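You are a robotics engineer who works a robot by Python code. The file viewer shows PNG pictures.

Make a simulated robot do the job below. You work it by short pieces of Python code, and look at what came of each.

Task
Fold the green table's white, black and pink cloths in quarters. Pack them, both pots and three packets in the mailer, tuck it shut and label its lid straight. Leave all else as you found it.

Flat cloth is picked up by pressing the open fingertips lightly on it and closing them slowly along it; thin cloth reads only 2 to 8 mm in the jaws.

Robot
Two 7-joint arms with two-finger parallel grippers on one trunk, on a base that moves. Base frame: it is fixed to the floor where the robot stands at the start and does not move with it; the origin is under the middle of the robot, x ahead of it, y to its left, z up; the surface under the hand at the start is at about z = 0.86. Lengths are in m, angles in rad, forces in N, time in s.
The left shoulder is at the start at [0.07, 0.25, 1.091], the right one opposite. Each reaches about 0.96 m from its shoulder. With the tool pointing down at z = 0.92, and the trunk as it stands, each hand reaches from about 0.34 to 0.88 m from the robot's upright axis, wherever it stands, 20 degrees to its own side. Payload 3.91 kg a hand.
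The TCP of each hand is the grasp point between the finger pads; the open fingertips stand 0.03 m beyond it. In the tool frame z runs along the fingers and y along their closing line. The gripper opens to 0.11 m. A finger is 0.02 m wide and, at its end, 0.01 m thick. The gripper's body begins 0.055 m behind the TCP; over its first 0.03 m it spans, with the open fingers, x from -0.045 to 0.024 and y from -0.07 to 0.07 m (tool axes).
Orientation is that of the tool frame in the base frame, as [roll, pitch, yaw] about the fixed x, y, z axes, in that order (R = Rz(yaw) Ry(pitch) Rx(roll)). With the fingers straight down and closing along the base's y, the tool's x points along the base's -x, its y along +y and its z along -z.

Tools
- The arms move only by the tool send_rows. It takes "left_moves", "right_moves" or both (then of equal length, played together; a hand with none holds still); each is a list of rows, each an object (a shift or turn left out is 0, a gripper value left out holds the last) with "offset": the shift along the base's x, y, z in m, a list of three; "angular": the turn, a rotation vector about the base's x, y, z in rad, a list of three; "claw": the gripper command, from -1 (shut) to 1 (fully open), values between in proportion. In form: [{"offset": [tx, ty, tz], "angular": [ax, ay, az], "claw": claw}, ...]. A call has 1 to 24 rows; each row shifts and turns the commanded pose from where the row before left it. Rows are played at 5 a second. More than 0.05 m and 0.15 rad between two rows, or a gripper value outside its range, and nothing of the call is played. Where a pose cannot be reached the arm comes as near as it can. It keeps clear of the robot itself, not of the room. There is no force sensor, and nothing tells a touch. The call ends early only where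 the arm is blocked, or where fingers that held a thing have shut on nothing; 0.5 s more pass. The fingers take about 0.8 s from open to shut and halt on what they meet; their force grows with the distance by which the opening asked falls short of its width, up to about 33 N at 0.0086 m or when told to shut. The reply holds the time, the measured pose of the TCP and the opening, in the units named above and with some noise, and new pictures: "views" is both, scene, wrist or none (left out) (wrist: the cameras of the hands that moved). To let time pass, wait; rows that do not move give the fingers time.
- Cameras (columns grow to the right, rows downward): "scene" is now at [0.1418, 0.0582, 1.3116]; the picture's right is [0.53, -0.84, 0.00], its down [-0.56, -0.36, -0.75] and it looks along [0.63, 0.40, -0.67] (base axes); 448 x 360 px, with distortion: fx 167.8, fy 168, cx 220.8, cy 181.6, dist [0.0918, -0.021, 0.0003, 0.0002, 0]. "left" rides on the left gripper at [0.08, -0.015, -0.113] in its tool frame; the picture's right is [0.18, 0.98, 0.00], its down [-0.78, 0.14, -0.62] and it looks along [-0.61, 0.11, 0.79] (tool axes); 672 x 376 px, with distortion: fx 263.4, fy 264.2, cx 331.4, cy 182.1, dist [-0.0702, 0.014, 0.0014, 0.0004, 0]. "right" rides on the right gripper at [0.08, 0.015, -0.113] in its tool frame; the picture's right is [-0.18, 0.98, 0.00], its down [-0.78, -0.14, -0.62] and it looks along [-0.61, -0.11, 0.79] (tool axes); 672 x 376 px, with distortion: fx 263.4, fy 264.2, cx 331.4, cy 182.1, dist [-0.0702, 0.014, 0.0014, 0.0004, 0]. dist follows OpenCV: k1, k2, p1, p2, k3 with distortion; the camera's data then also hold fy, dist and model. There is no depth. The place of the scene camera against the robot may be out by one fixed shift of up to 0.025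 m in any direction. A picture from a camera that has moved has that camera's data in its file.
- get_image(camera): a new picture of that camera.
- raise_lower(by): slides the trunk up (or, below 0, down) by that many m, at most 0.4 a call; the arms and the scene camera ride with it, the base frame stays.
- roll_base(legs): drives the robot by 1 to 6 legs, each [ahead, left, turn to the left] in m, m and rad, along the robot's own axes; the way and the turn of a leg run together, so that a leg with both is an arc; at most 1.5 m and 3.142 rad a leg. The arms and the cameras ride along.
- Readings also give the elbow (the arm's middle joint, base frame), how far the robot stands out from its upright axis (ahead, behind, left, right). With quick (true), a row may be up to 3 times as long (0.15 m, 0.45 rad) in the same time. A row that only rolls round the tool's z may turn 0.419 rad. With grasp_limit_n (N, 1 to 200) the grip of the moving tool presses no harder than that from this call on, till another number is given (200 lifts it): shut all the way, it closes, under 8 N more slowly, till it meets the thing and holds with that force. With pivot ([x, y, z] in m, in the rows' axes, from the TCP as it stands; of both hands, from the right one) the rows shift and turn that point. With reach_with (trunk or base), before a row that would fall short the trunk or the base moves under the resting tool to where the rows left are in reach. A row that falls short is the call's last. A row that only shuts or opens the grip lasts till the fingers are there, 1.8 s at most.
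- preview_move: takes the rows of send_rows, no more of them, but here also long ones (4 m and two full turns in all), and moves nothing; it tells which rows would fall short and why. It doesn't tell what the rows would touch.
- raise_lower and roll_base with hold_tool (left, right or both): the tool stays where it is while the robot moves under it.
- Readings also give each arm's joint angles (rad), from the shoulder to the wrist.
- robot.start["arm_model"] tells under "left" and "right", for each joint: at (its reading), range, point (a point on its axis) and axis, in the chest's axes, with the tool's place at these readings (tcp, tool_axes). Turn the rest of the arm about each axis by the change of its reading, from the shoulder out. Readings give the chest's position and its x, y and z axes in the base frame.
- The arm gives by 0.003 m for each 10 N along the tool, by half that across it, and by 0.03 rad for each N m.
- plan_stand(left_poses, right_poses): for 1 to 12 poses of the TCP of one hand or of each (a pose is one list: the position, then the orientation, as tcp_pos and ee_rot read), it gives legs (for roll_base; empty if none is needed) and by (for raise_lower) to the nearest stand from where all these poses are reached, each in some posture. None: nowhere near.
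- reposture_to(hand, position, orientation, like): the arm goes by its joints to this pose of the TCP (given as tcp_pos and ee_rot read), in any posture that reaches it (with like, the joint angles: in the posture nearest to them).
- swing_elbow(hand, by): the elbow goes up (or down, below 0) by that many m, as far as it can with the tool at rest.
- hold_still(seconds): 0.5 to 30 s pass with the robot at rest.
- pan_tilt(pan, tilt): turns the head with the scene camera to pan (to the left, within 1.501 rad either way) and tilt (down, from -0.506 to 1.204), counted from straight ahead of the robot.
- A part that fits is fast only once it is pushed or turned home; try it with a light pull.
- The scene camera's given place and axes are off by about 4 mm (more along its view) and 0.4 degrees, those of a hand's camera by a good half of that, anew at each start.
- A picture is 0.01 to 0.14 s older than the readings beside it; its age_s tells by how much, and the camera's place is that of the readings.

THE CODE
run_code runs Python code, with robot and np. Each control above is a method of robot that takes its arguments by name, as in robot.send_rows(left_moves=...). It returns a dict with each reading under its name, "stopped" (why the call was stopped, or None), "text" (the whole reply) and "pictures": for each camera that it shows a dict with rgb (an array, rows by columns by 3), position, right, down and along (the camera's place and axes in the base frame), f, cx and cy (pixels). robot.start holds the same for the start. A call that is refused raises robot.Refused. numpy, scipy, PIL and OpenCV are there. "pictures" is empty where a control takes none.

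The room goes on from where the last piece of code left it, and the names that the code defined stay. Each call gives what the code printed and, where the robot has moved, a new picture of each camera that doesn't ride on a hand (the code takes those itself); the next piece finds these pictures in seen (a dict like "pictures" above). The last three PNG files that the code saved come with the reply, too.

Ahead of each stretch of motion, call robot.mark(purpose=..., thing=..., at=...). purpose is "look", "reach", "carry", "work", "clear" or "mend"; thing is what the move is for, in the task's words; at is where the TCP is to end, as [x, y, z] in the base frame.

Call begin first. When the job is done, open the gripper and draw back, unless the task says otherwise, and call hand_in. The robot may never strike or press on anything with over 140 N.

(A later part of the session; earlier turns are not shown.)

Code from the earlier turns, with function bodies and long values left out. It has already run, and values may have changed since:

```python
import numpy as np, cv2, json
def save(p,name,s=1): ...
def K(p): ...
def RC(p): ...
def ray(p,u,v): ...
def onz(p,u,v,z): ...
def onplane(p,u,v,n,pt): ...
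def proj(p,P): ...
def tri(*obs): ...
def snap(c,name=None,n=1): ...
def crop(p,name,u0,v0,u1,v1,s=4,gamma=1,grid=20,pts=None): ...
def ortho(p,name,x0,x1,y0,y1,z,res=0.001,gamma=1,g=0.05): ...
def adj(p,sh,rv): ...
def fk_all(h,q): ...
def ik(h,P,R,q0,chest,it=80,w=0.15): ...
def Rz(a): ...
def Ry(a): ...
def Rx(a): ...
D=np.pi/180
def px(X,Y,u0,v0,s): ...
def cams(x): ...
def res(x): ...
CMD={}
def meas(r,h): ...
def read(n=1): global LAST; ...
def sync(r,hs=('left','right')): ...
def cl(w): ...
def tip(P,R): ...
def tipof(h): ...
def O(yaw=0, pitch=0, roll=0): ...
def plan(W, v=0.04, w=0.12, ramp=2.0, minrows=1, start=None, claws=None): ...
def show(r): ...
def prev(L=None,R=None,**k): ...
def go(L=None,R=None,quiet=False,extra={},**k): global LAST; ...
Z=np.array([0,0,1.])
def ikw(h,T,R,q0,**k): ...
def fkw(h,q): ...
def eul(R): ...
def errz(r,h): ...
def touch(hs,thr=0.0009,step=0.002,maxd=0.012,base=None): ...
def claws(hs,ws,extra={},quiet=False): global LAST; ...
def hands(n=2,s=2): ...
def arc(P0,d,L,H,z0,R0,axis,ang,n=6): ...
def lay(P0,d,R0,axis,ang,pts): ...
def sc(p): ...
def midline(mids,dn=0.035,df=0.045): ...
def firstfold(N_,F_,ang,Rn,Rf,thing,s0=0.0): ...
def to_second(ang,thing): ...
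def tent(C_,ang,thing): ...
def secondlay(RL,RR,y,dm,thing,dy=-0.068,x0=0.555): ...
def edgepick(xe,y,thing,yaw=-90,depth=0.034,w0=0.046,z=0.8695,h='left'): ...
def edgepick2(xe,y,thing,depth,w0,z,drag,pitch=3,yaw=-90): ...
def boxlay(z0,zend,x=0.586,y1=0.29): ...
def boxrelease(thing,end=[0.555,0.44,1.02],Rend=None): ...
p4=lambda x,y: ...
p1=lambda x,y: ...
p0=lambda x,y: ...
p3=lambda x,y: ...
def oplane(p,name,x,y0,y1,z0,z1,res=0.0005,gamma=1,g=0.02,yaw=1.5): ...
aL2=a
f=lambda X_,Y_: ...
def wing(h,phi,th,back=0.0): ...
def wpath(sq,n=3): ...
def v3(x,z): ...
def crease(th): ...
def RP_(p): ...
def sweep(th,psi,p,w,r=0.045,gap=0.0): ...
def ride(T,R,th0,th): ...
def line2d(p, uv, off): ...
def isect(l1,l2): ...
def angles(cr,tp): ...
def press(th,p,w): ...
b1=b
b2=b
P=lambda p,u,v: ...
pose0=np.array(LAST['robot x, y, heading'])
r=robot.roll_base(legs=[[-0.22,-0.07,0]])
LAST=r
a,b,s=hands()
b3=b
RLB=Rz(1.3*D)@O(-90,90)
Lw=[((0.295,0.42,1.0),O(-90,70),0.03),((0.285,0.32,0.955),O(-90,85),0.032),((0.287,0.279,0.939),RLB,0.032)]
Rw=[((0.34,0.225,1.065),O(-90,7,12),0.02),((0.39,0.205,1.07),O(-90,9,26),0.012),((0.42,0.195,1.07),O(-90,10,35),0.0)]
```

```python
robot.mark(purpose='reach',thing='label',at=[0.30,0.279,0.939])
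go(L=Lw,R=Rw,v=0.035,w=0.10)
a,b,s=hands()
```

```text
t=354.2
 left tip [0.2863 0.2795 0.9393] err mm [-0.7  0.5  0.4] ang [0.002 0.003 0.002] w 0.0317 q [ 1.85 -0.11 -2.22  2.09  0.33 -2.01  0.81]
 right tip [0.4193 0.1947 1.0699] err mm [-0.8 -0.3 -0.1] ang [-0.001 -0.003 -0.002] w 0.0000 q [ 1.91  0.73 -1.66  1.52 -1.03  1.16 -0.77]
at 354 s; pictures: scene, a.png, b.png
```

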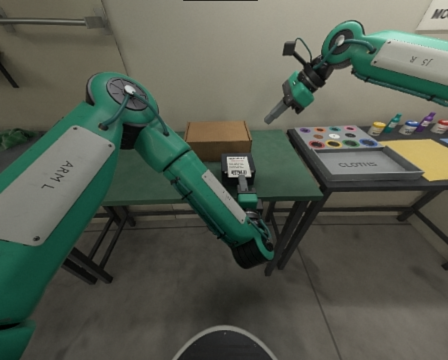

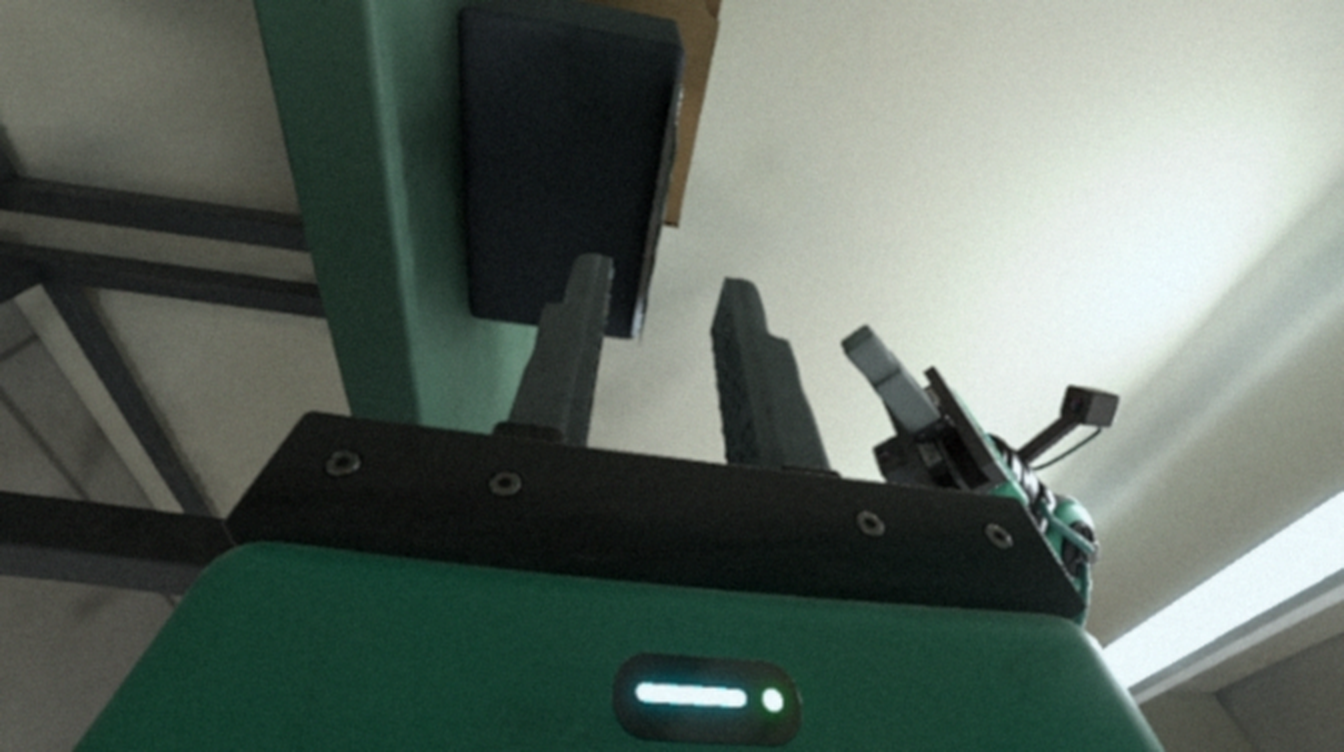

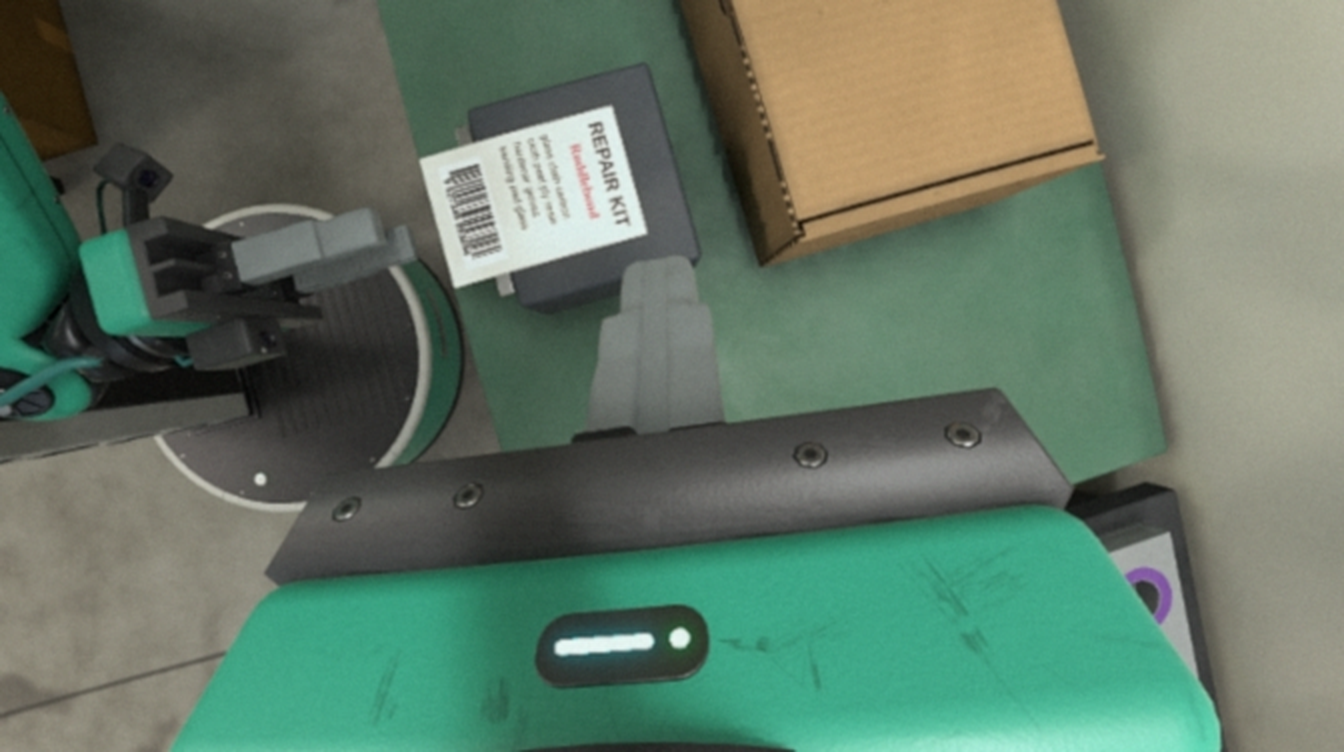

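```python
b4=b
pts=np.array([[0.3125,0.3165,0.939],[0.314,0.2405,0.939]])
crop(a,'c.png',280,20,400,190,6,0.5,pts=pts)
p,R=meas(LAST,'left'); w=LAST['left_grip_width']
ft=[p+0.03*R[:,2]+sg*(w/2+0.01*(sg>0))*R[:,1]+k*0.01*R[:,0] for sg in (-1,1) for k in (-1,1)]; print(np.round(ft,3))
crop(b,'c2.png',130,30,350,170,5,0.8,pts=np.array(ft))
for uv in [(420,160),(454,288),(611,106),(647,234)]: print(onz(b,*px(*uv,0,0,2),0.934).round(4))
```

```text
[[0.286 0.27  0.923]
 [0.286 0.29  0.923]
 [0.287 0.269 0.965]
 [0.286 0.289 0.965]]
[0.3125 0.3131 0.934 ]
[0.3137 0.238  0.934 ]
[0.4249 0.3163 0.934 ]
[0.4269 0.2406 0.934 ]
at 354 s; pictures: c.png, c2.png
```

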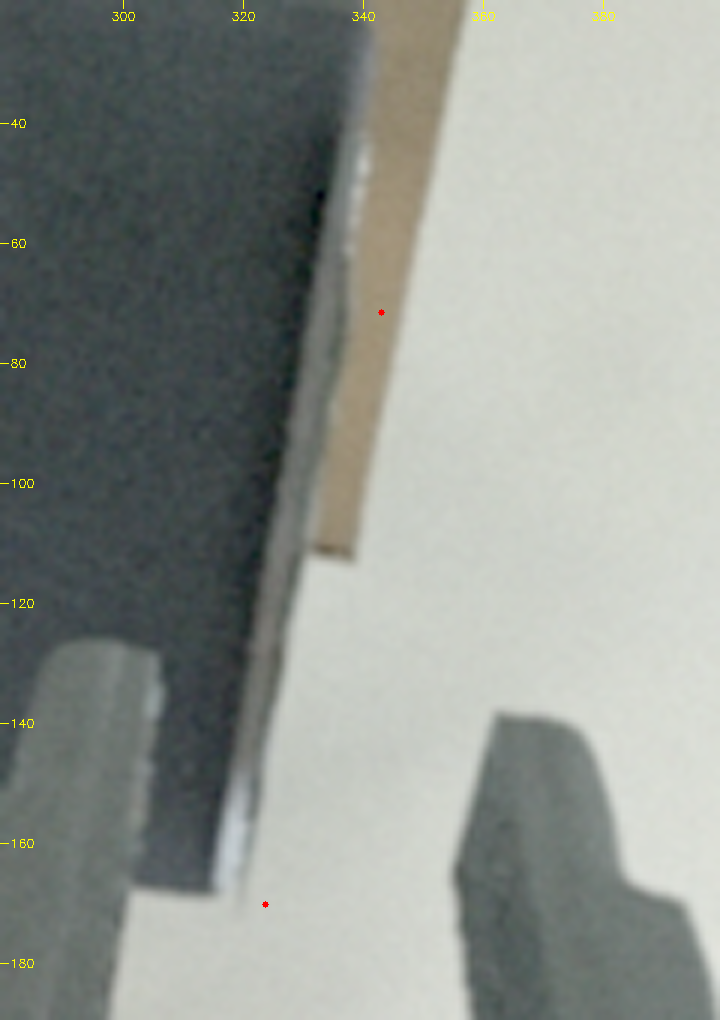

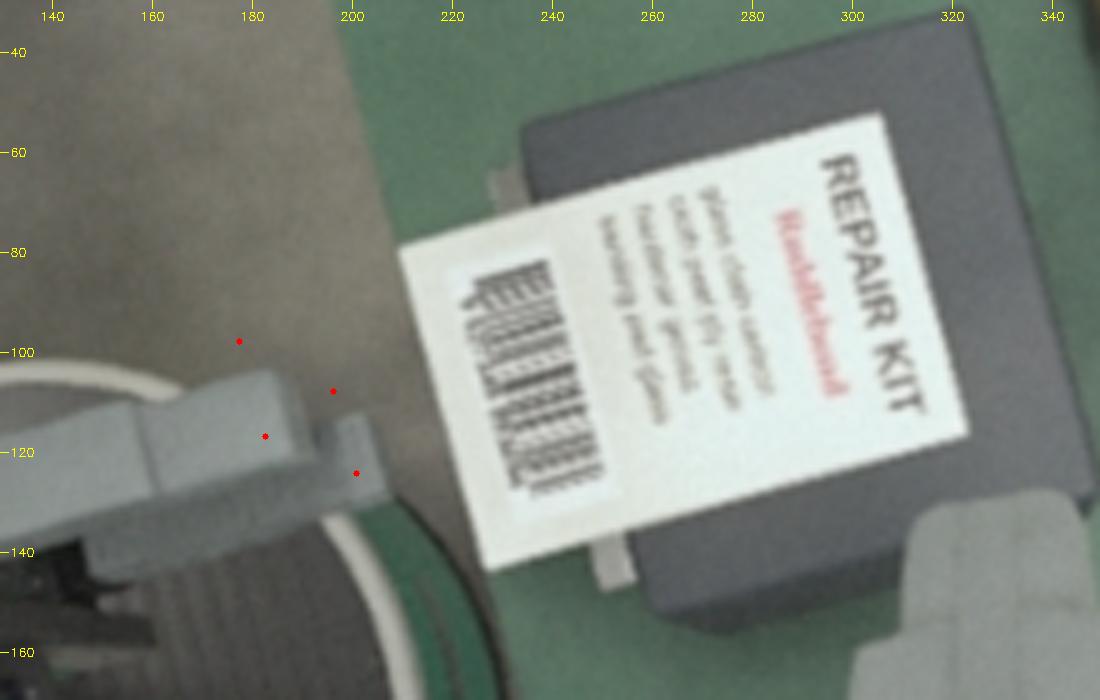

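```python
Lw=[((0.305,0.280,0.936),RLB,0.024),((0.3245,0.2803,0.9357),RLB,0.018)]
r=prev(L=Lw,v=0.015); assert 'every row' in r['text']
go(L=Lw,v=0.015)
a,b,s=hands(); crop(a,'c.png',280,60,400,230,5,0.5); crop(b,'c2.png',130,30,350,170,5,0.8)
```

```text
5 rows: every row is in reach
t=355.6
 left tip [0.3244 0.2811 0.9362] err mm [-0.1  0.7  0.5] ang [0.004 0.    0.006] w 0.0197 q [ 1.85 -0.08 -2.25  2.02  0.3  -1.91  0.8 ]
 right tip [0.4196 0.1946 1.0696] err mm [-0.5 -0.4 -0.4] ang [-0.001 -0.002 -0.001] w 0.0000 q [ 1.91  0.73 -1.66  1.52 -1.03  1.16 -0.77]
at 356 s; pictures: scene, b.png, c.png, c2.png
```

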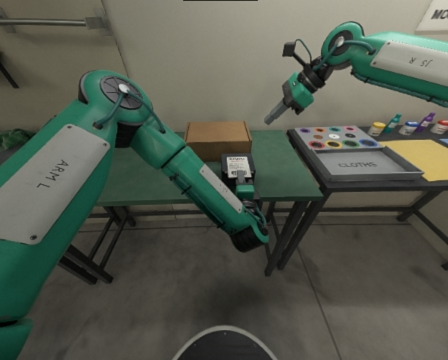

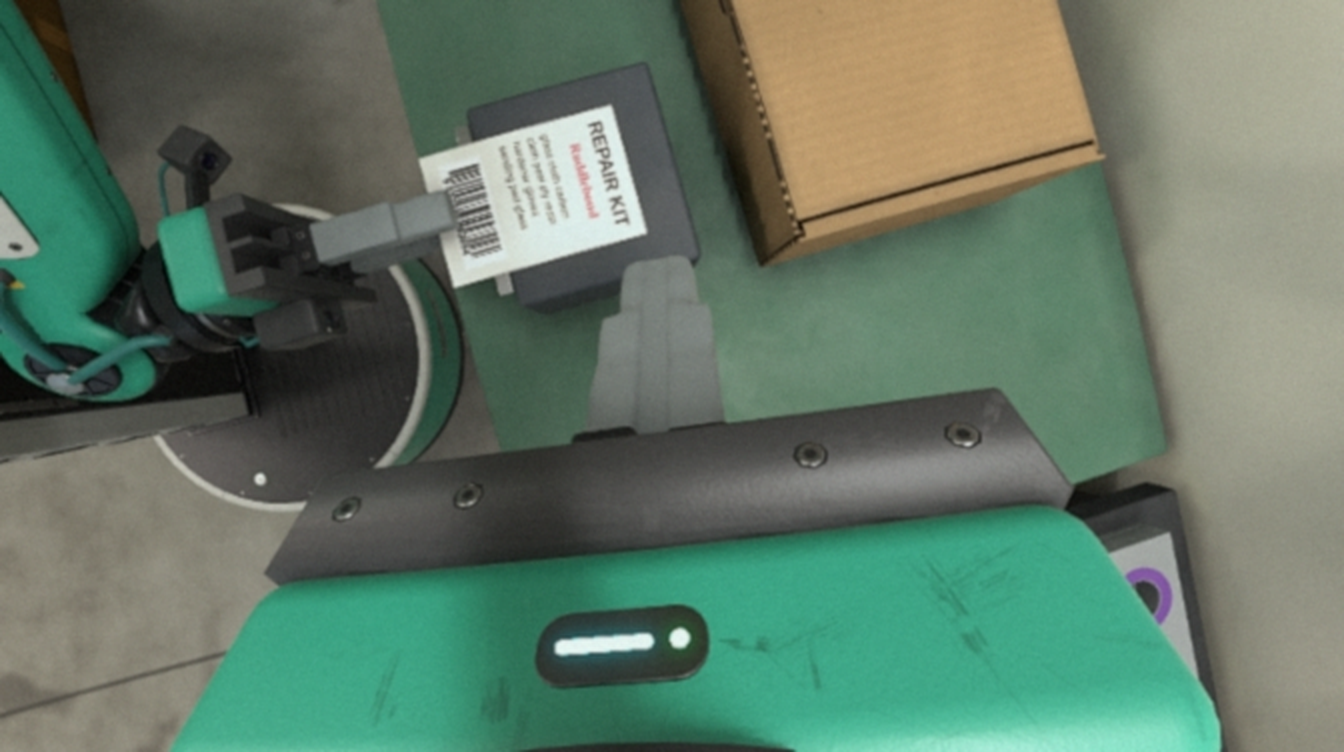

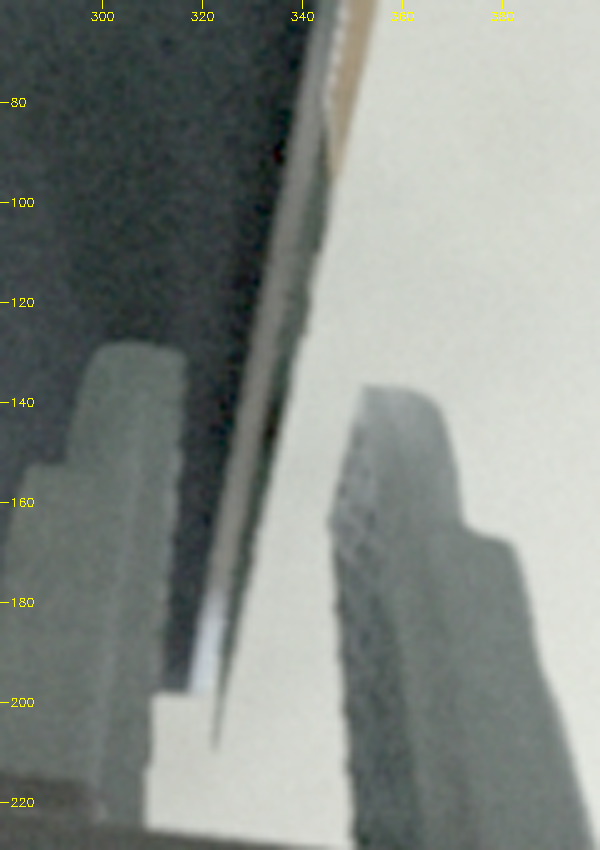

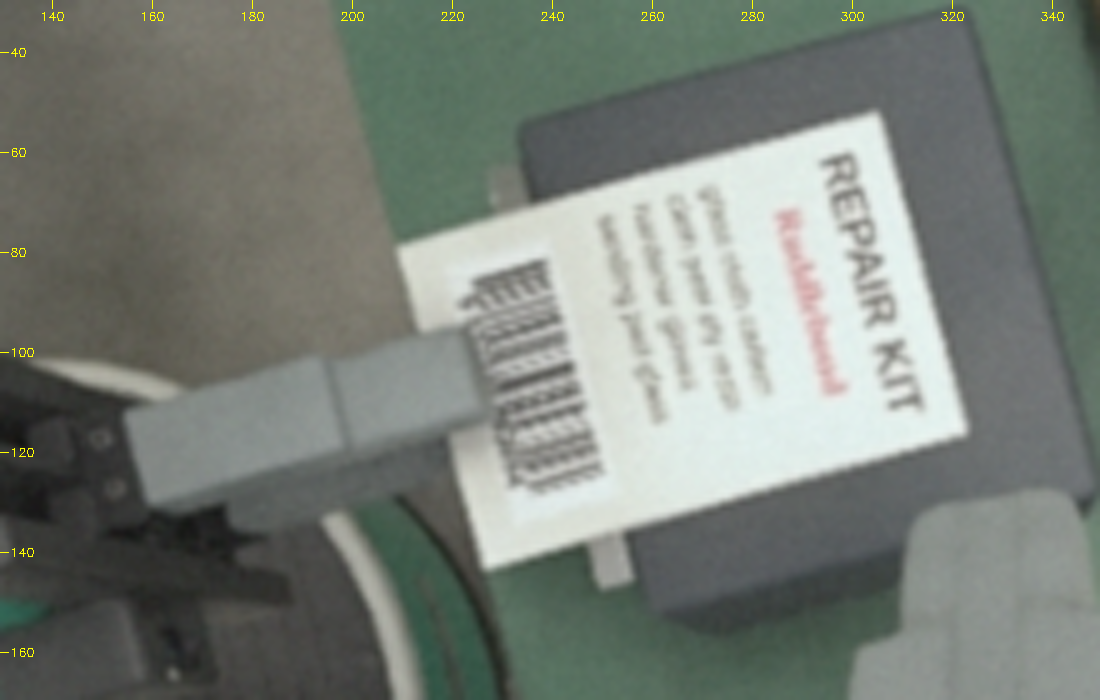

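```python
claws(['left'],[0.0],extra={'grasp_limit_n':200})
T0=tipof('left'); PV=T0+0.095*RLB[:,2]
def peel(ang,lift=0.0,pull=0.0):
    M=Rz(1.3*D)@Ry(ang*D)@Rz(-1.3*D); return PV+M@(T0-PV-pull*RLB[:,2])+lift*Z, M@RLB
Lw=[peel(4,0.001,0.001),peel(10,0.003,0.003)]
robot.mark(purpose='work',thing='label',at=tip(*peel(25,0.02)).tolist())
r=prev(L=Lw,v=0.008); assert 'every row' in r['text']
go(L=Lw,v=0.008,w=0.06)
a,b,s=hands(); crop(a,'c.png',230,0,420,230,4,0.5); crop(b,'c2.png',130,20,370,170,5,0.8)
```

```text
t=356.2
 left tip [0.3236 0.281  0.9374] err mm [-0.9  0.6  1.6] ang [ 0.002 -0.004  0.006] w 0.0000 q [ 1.85 -0.08 -2.25  2.02  0.3  -1.91  0.8 ]
 right tip [0.4192 0.1946 1.07  ] err mm [-0.9 -0.4 -0. ] ang [-0.001 -0.003 -0.002] w 0.0000 q [ 1.91  0.73 -1.66  1.52 -1.03  1.16 -0.77]
5 rows: every row is in reach
t=357.5
 left tip [0.3226 0.281  0.9558] err mm [-0.4  0.7 -0. ] ang [-0.002 -0.002  0.002] w 0.0000 q [ 1.9   0.   -2.12  2.07  0.45 -1.78  0.71]
 right tip [0.4197 0.1944 1.0697] err mm [-0.4 -0.6 -0.3] ang [-0.001 -0.003 -0.002] w 0.0000 q [ 1.91  0.73 -1.66  1.52 -1.03  1.16 -0.77]
at 358 s; pictures: scene, b.png, c.png, c2.png
```

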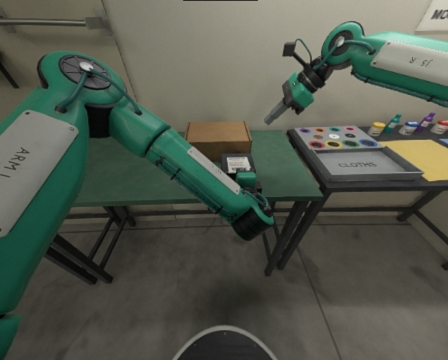

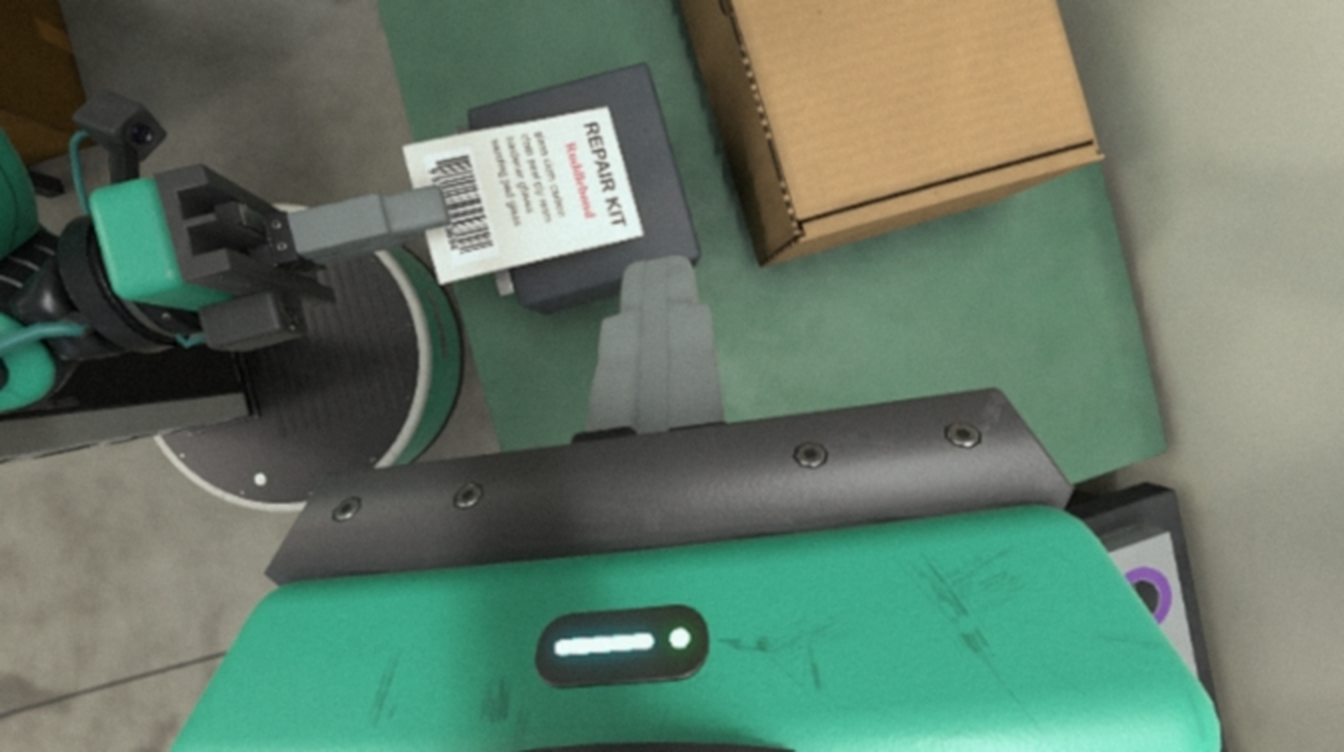

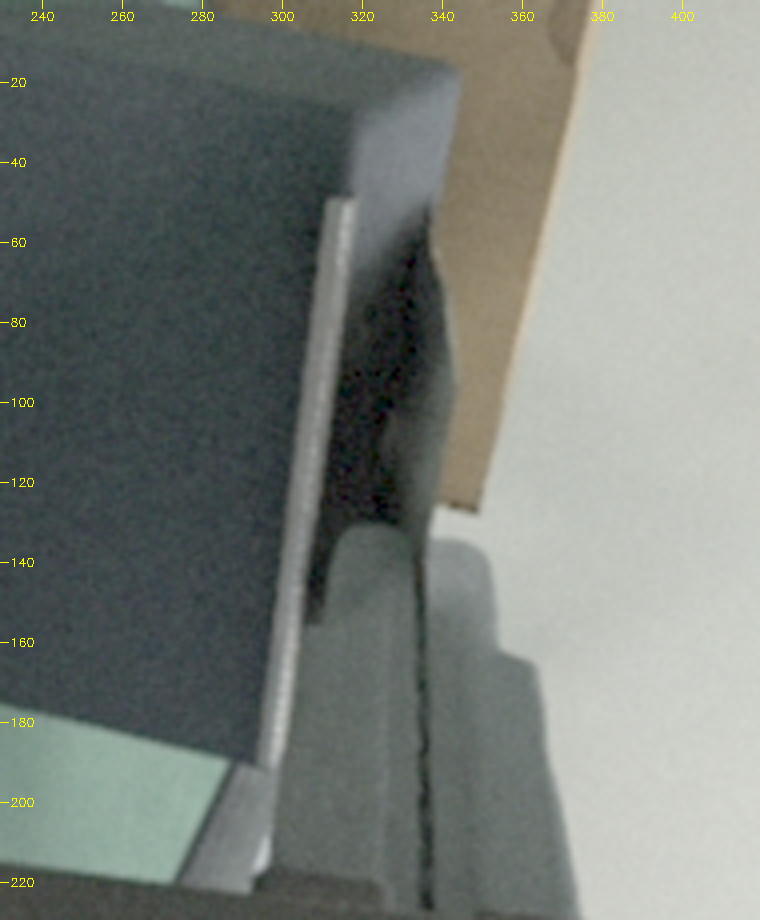

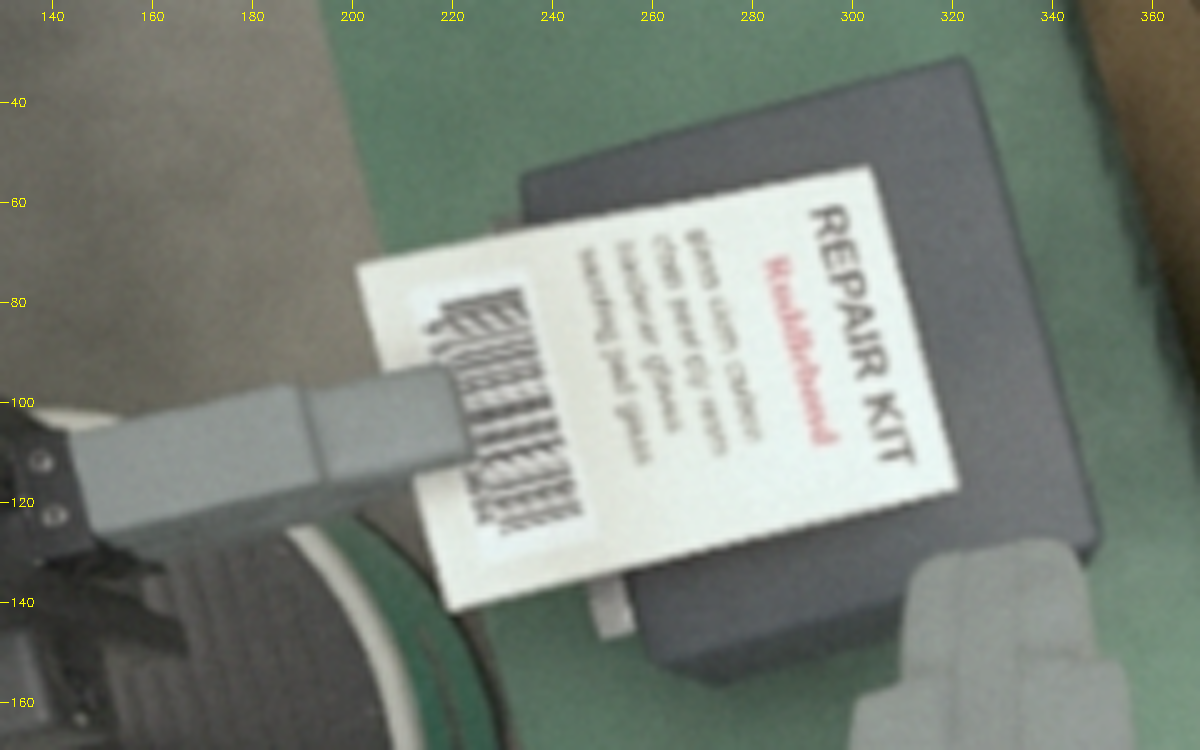

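```python
def RLab(dn,yaw=2.0): return Rz(yaw*D)@O(-90,90-dn)
Lw=[((0.326,0.283,0.995),RLab(15,1.5),None),((0.35,0.325,1.03),RLab(19),None),((0.376,0.358,1.035),RLab(20),None)]
Rw=[((0.425,0.20,1.075),O(-90,8,35),None),((0.435,0.235,1.075),O(-90,4,35),None),((0.44,0.28,1.06),O(-90,0,35),None)]
r=prev(L=Lw,R=Rw,v=0.025); assert 'every row' in r['text']
robot.mark(purpose='carry',thing='label',at=[0.52,0.358,1.0])
go(L=Lw,R=Rw,v=0.025)
a,b,s=hands(); crop(a,'c.png',230,0,420,230,4,0.5)
```

```text
8 rows: every row is in reach
t=360.3
 left tip [0.3748 0.3588 1.035 ] err mm [-1.2  0.8 -0.1] ang [-0.002 -0.004  0.   ] w 0.0000 q [ 2.07  0.32 -2.01  2.1   0.64 -1.48  0.44]
 right tip [0.4397 0.2802 1.0597] err mm [-0.5  0.1 -0.4] ang [ 0.002 -0.003 -0.006] w 0.0000 q [ 1.84  0.48 -1.63  1.26 -0.93  1.27 -0.82]
at 360 s; pictures: scene, a.png, b.png, c.png
```

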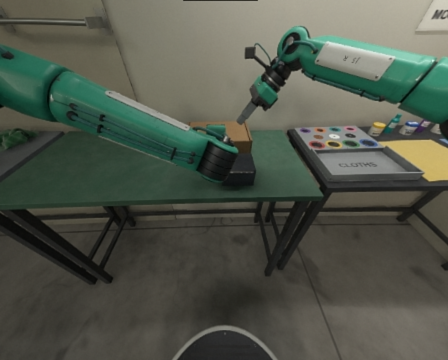

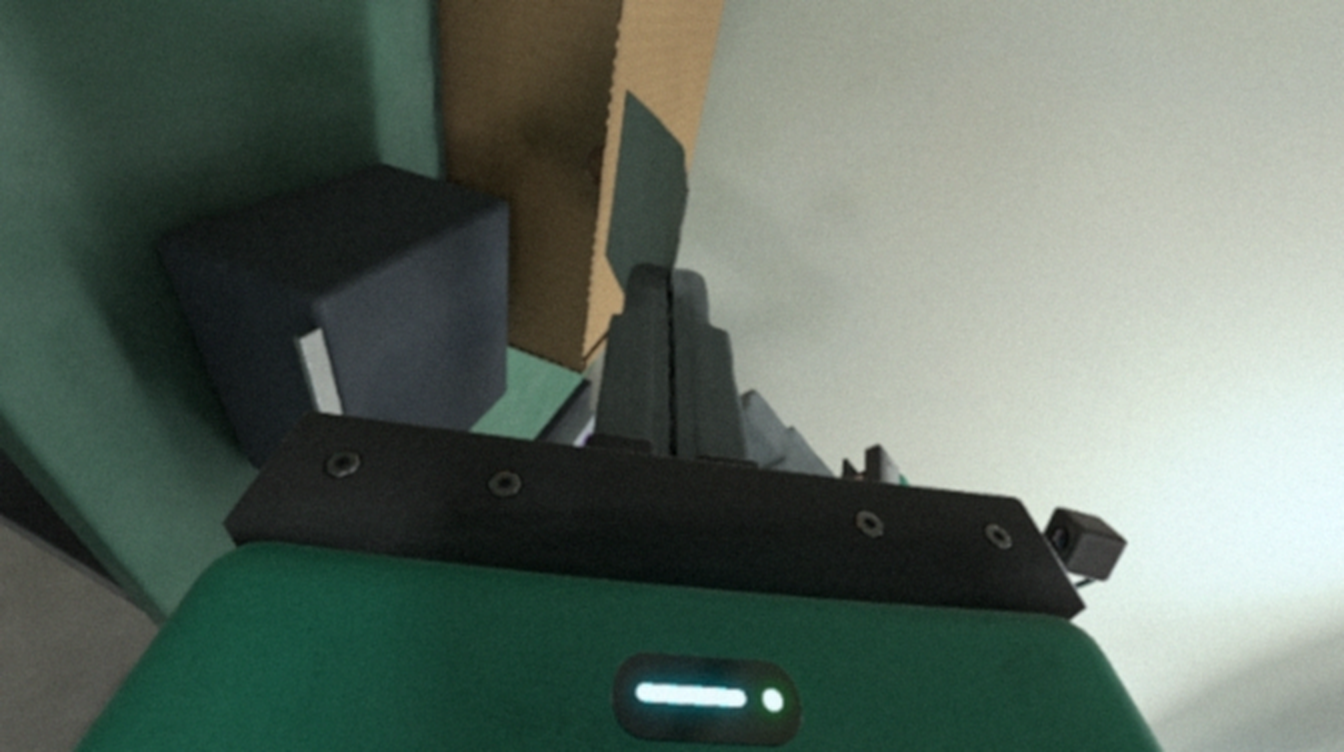

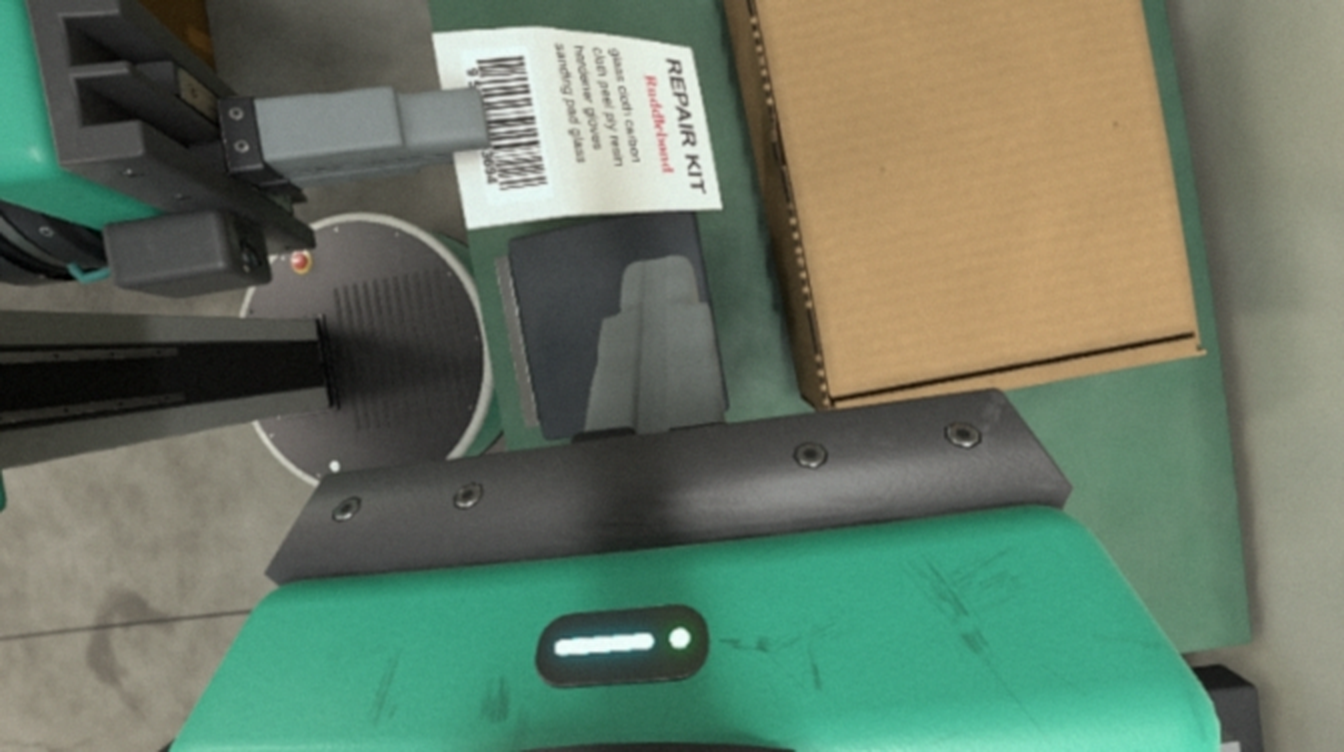

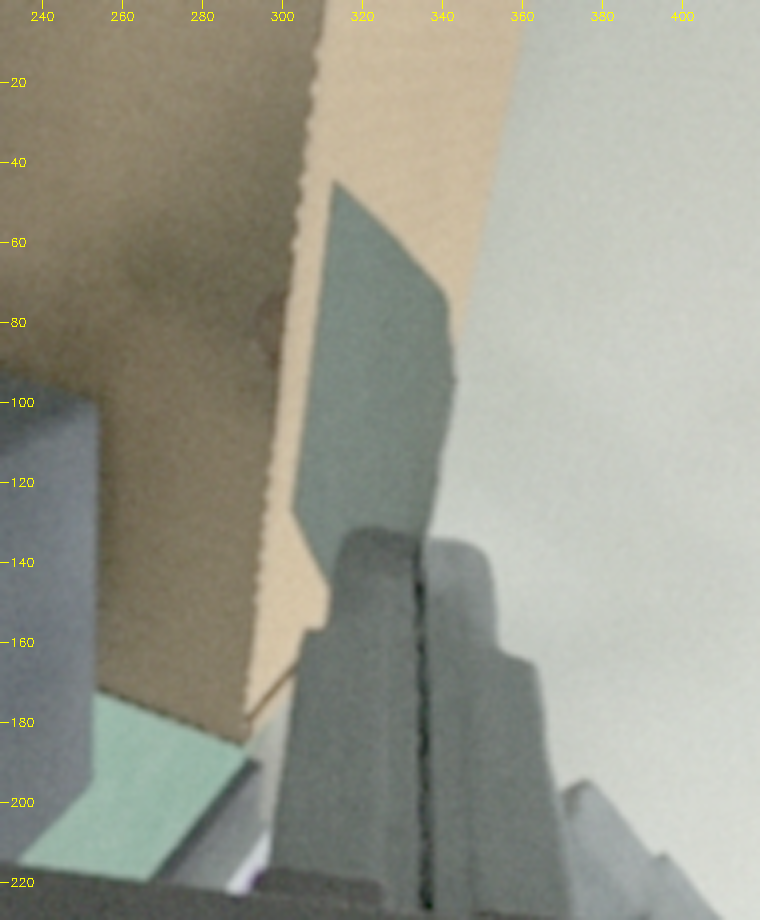

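```python
def hand_tri(ua,ub,off=np.array([0.006,-0.004,-0.004])):
    a_=dict(a); a_['position']=np.array(a['position'])+off
    return tri(P(a_,*ua),P(b,*ub))
fl=hand_tri((627,91),(690,48)); fr=hand_tri((606,255),(721,208)); print(fl,fr)
print('near',hand_tri((688,188),(432,33)))
assert min(fl[0][2],fr[0][2])>0.972
robot.mark(purpose='carry',thing='label',at=[0.52,0.358,1.0])
r=robot.roll_base(legs=[[0.17,0,0]]); LAST=r; sync(r); show(r)
print(r['robot x, y, heading'],r['chest position'],r['stopped'])
BASE=np.array(r['chest position']); HEAD=r['robot x, y, heading'][2]
a,b,s=hands()
ortho(b,'o.png',0.46,0.71,0.20,0.46,0.958,0.0003,1,g=0.02)
```

```text
(array([0.4614, 0.3947, 0.9783]), [0.00178150642936631, 0.0017815064293660566]) (array([0.4638, 0.3195, 0.9783]), [0.0017526922728381277, 0.0017526922728380912])
near (array([0.3657, 0.3919, 1.0351]), [0.0010375087742965812, 0.0010375087742964485])
t=362.1
 left tip [0.5465 0.3557 1.0374] err mm [0. 0. 0.] ang [0. 0. 0.] w 0.0000 q [ 2.07  0.32 -2.01  2.1   0.64 -1.49  0.44]
 right tip [0.6112 0.277  1.062 ] err mm [0. 0. 0.] ang [0. 0. 0.] w 0.0000 q [ 1.84  0.49 -1.62  1.27 -0.93  1.27 -0.82]
[-0.0865, 0.3291, -0.004] [-0.0813, 0.3286, 1.0907] None
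at 362 s; pictures: scene, a.png, b.png, o.png
```

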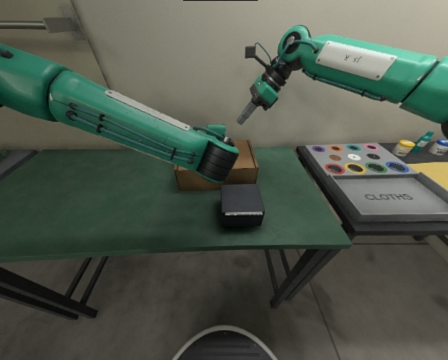

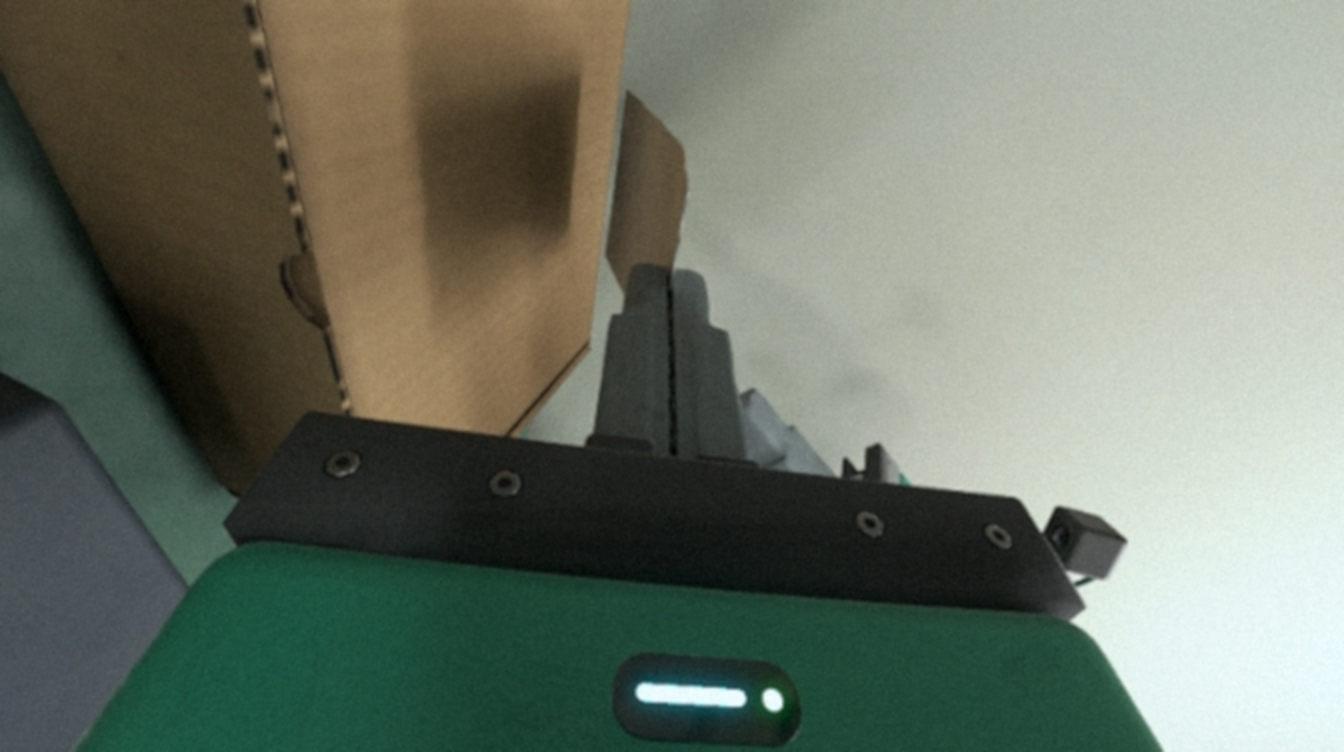

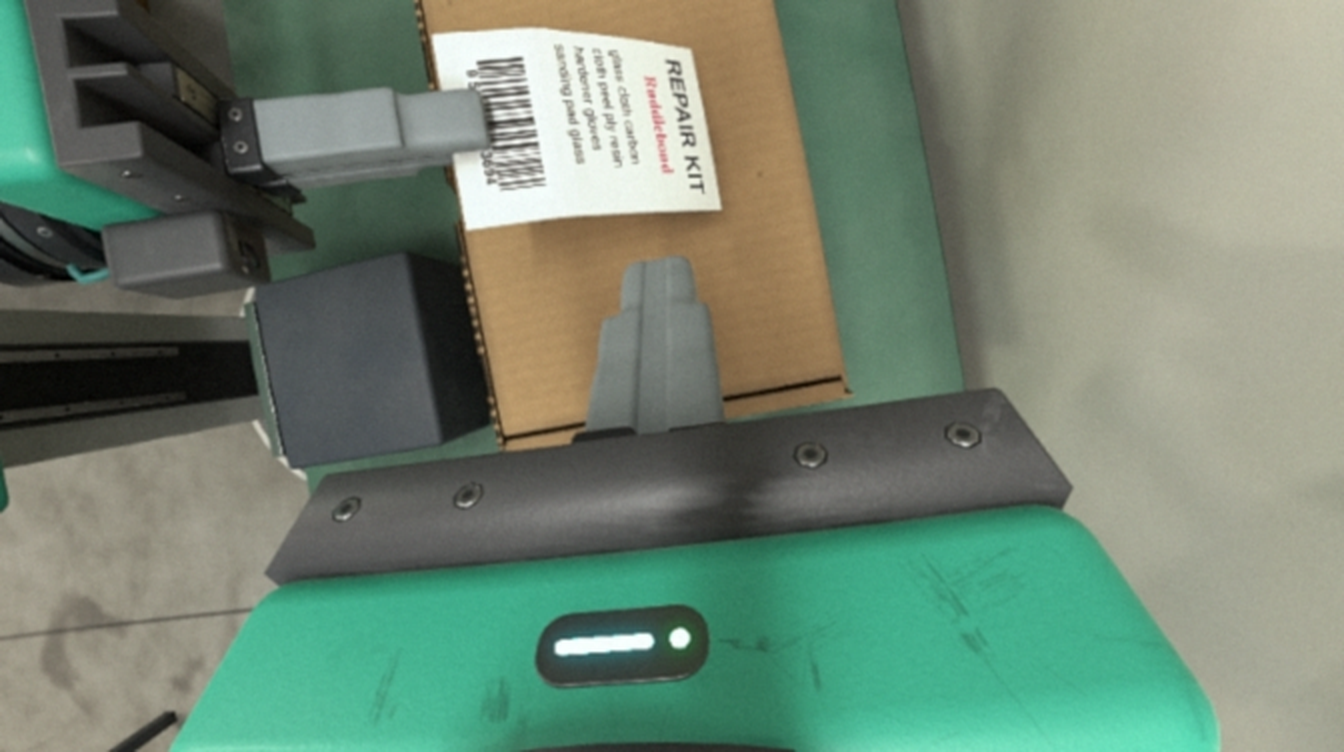

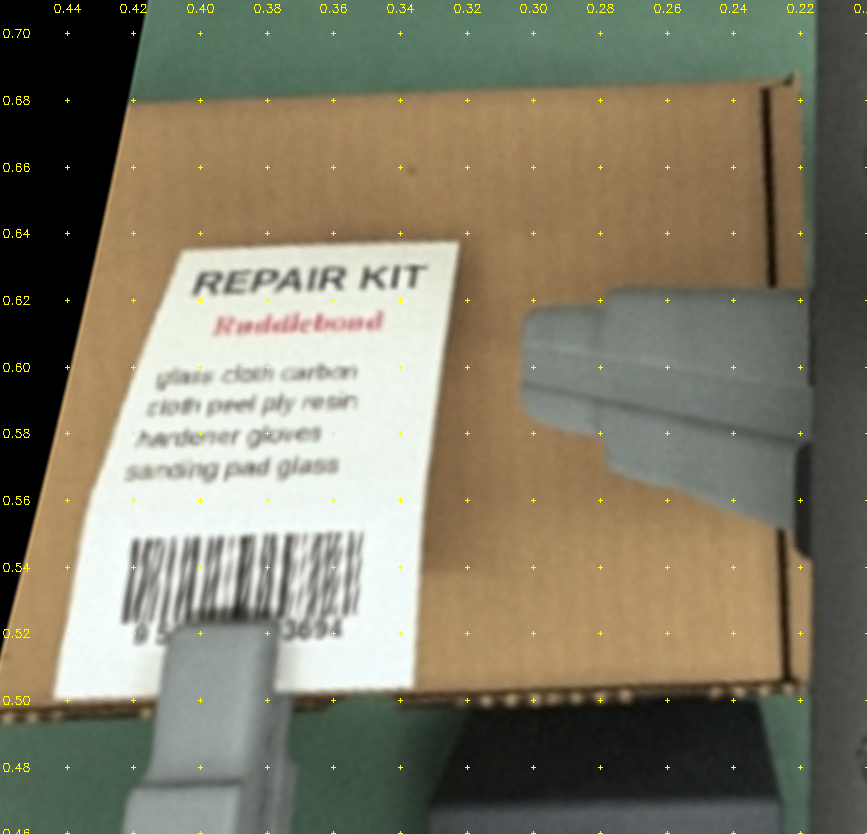

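```python
yawL=2.0+np.degrees(HEAD-0.002); print(yawL, eul(CMD['left'][1]), eul(RLab(20,yawL)))
Rc=CMD['left'][1]
def tiltL(dn): return Rz(2.05*D)@Ry(dn*D)@Rz(-2.05*D)@Rc
Lw=[((0.5595,0.3562,1.016),tiltL(0),None),((0.553,0.356,1.001),tiltL(2),None),((0.548,0.3558,0.9845),tiltL(4),None)]
r=prev(L=Lw,v=0.01); assert 'every row' in r['text']
robot.mark(purpose='carry',thing='label',at=tip(*Lw[-1][:2]).tolist())
go(L=Lw,v=0.01)
a,b,s=hands()
ortho(b,'o.png',0.46,0.71,0.20,0.46,0.958,0.0003,1,g=0.02)
```

```text
1.656225322921506 [1.9149999999999998, 0.0020000000000000018, 1.6039999999999999] [1.9198621771937627, 0.0, 1.5997029118347832]
8 rows: every row is in reach
t=364.1
 left tip [0.5504 0.3563 0.9837] err mm [ 2.5  0.5 -0.8] ang [-0.001  0.001 -0.   ] w 0.0000 q [ 1.99  0.31 -2.04  2.08  0.62 -1.46  0.47]
 right tip [0.6133 0.2773 1.0604] err mm [ 2.2  0.4 -1.5] ang [-0.001  0.002 -0.001] w 0.0000 q [ 1.84  0.48 -1.62  1.26 -0.93  1.27 -0.82]
at 364 s; pictures: scene, a.png, b.png, o.png
```

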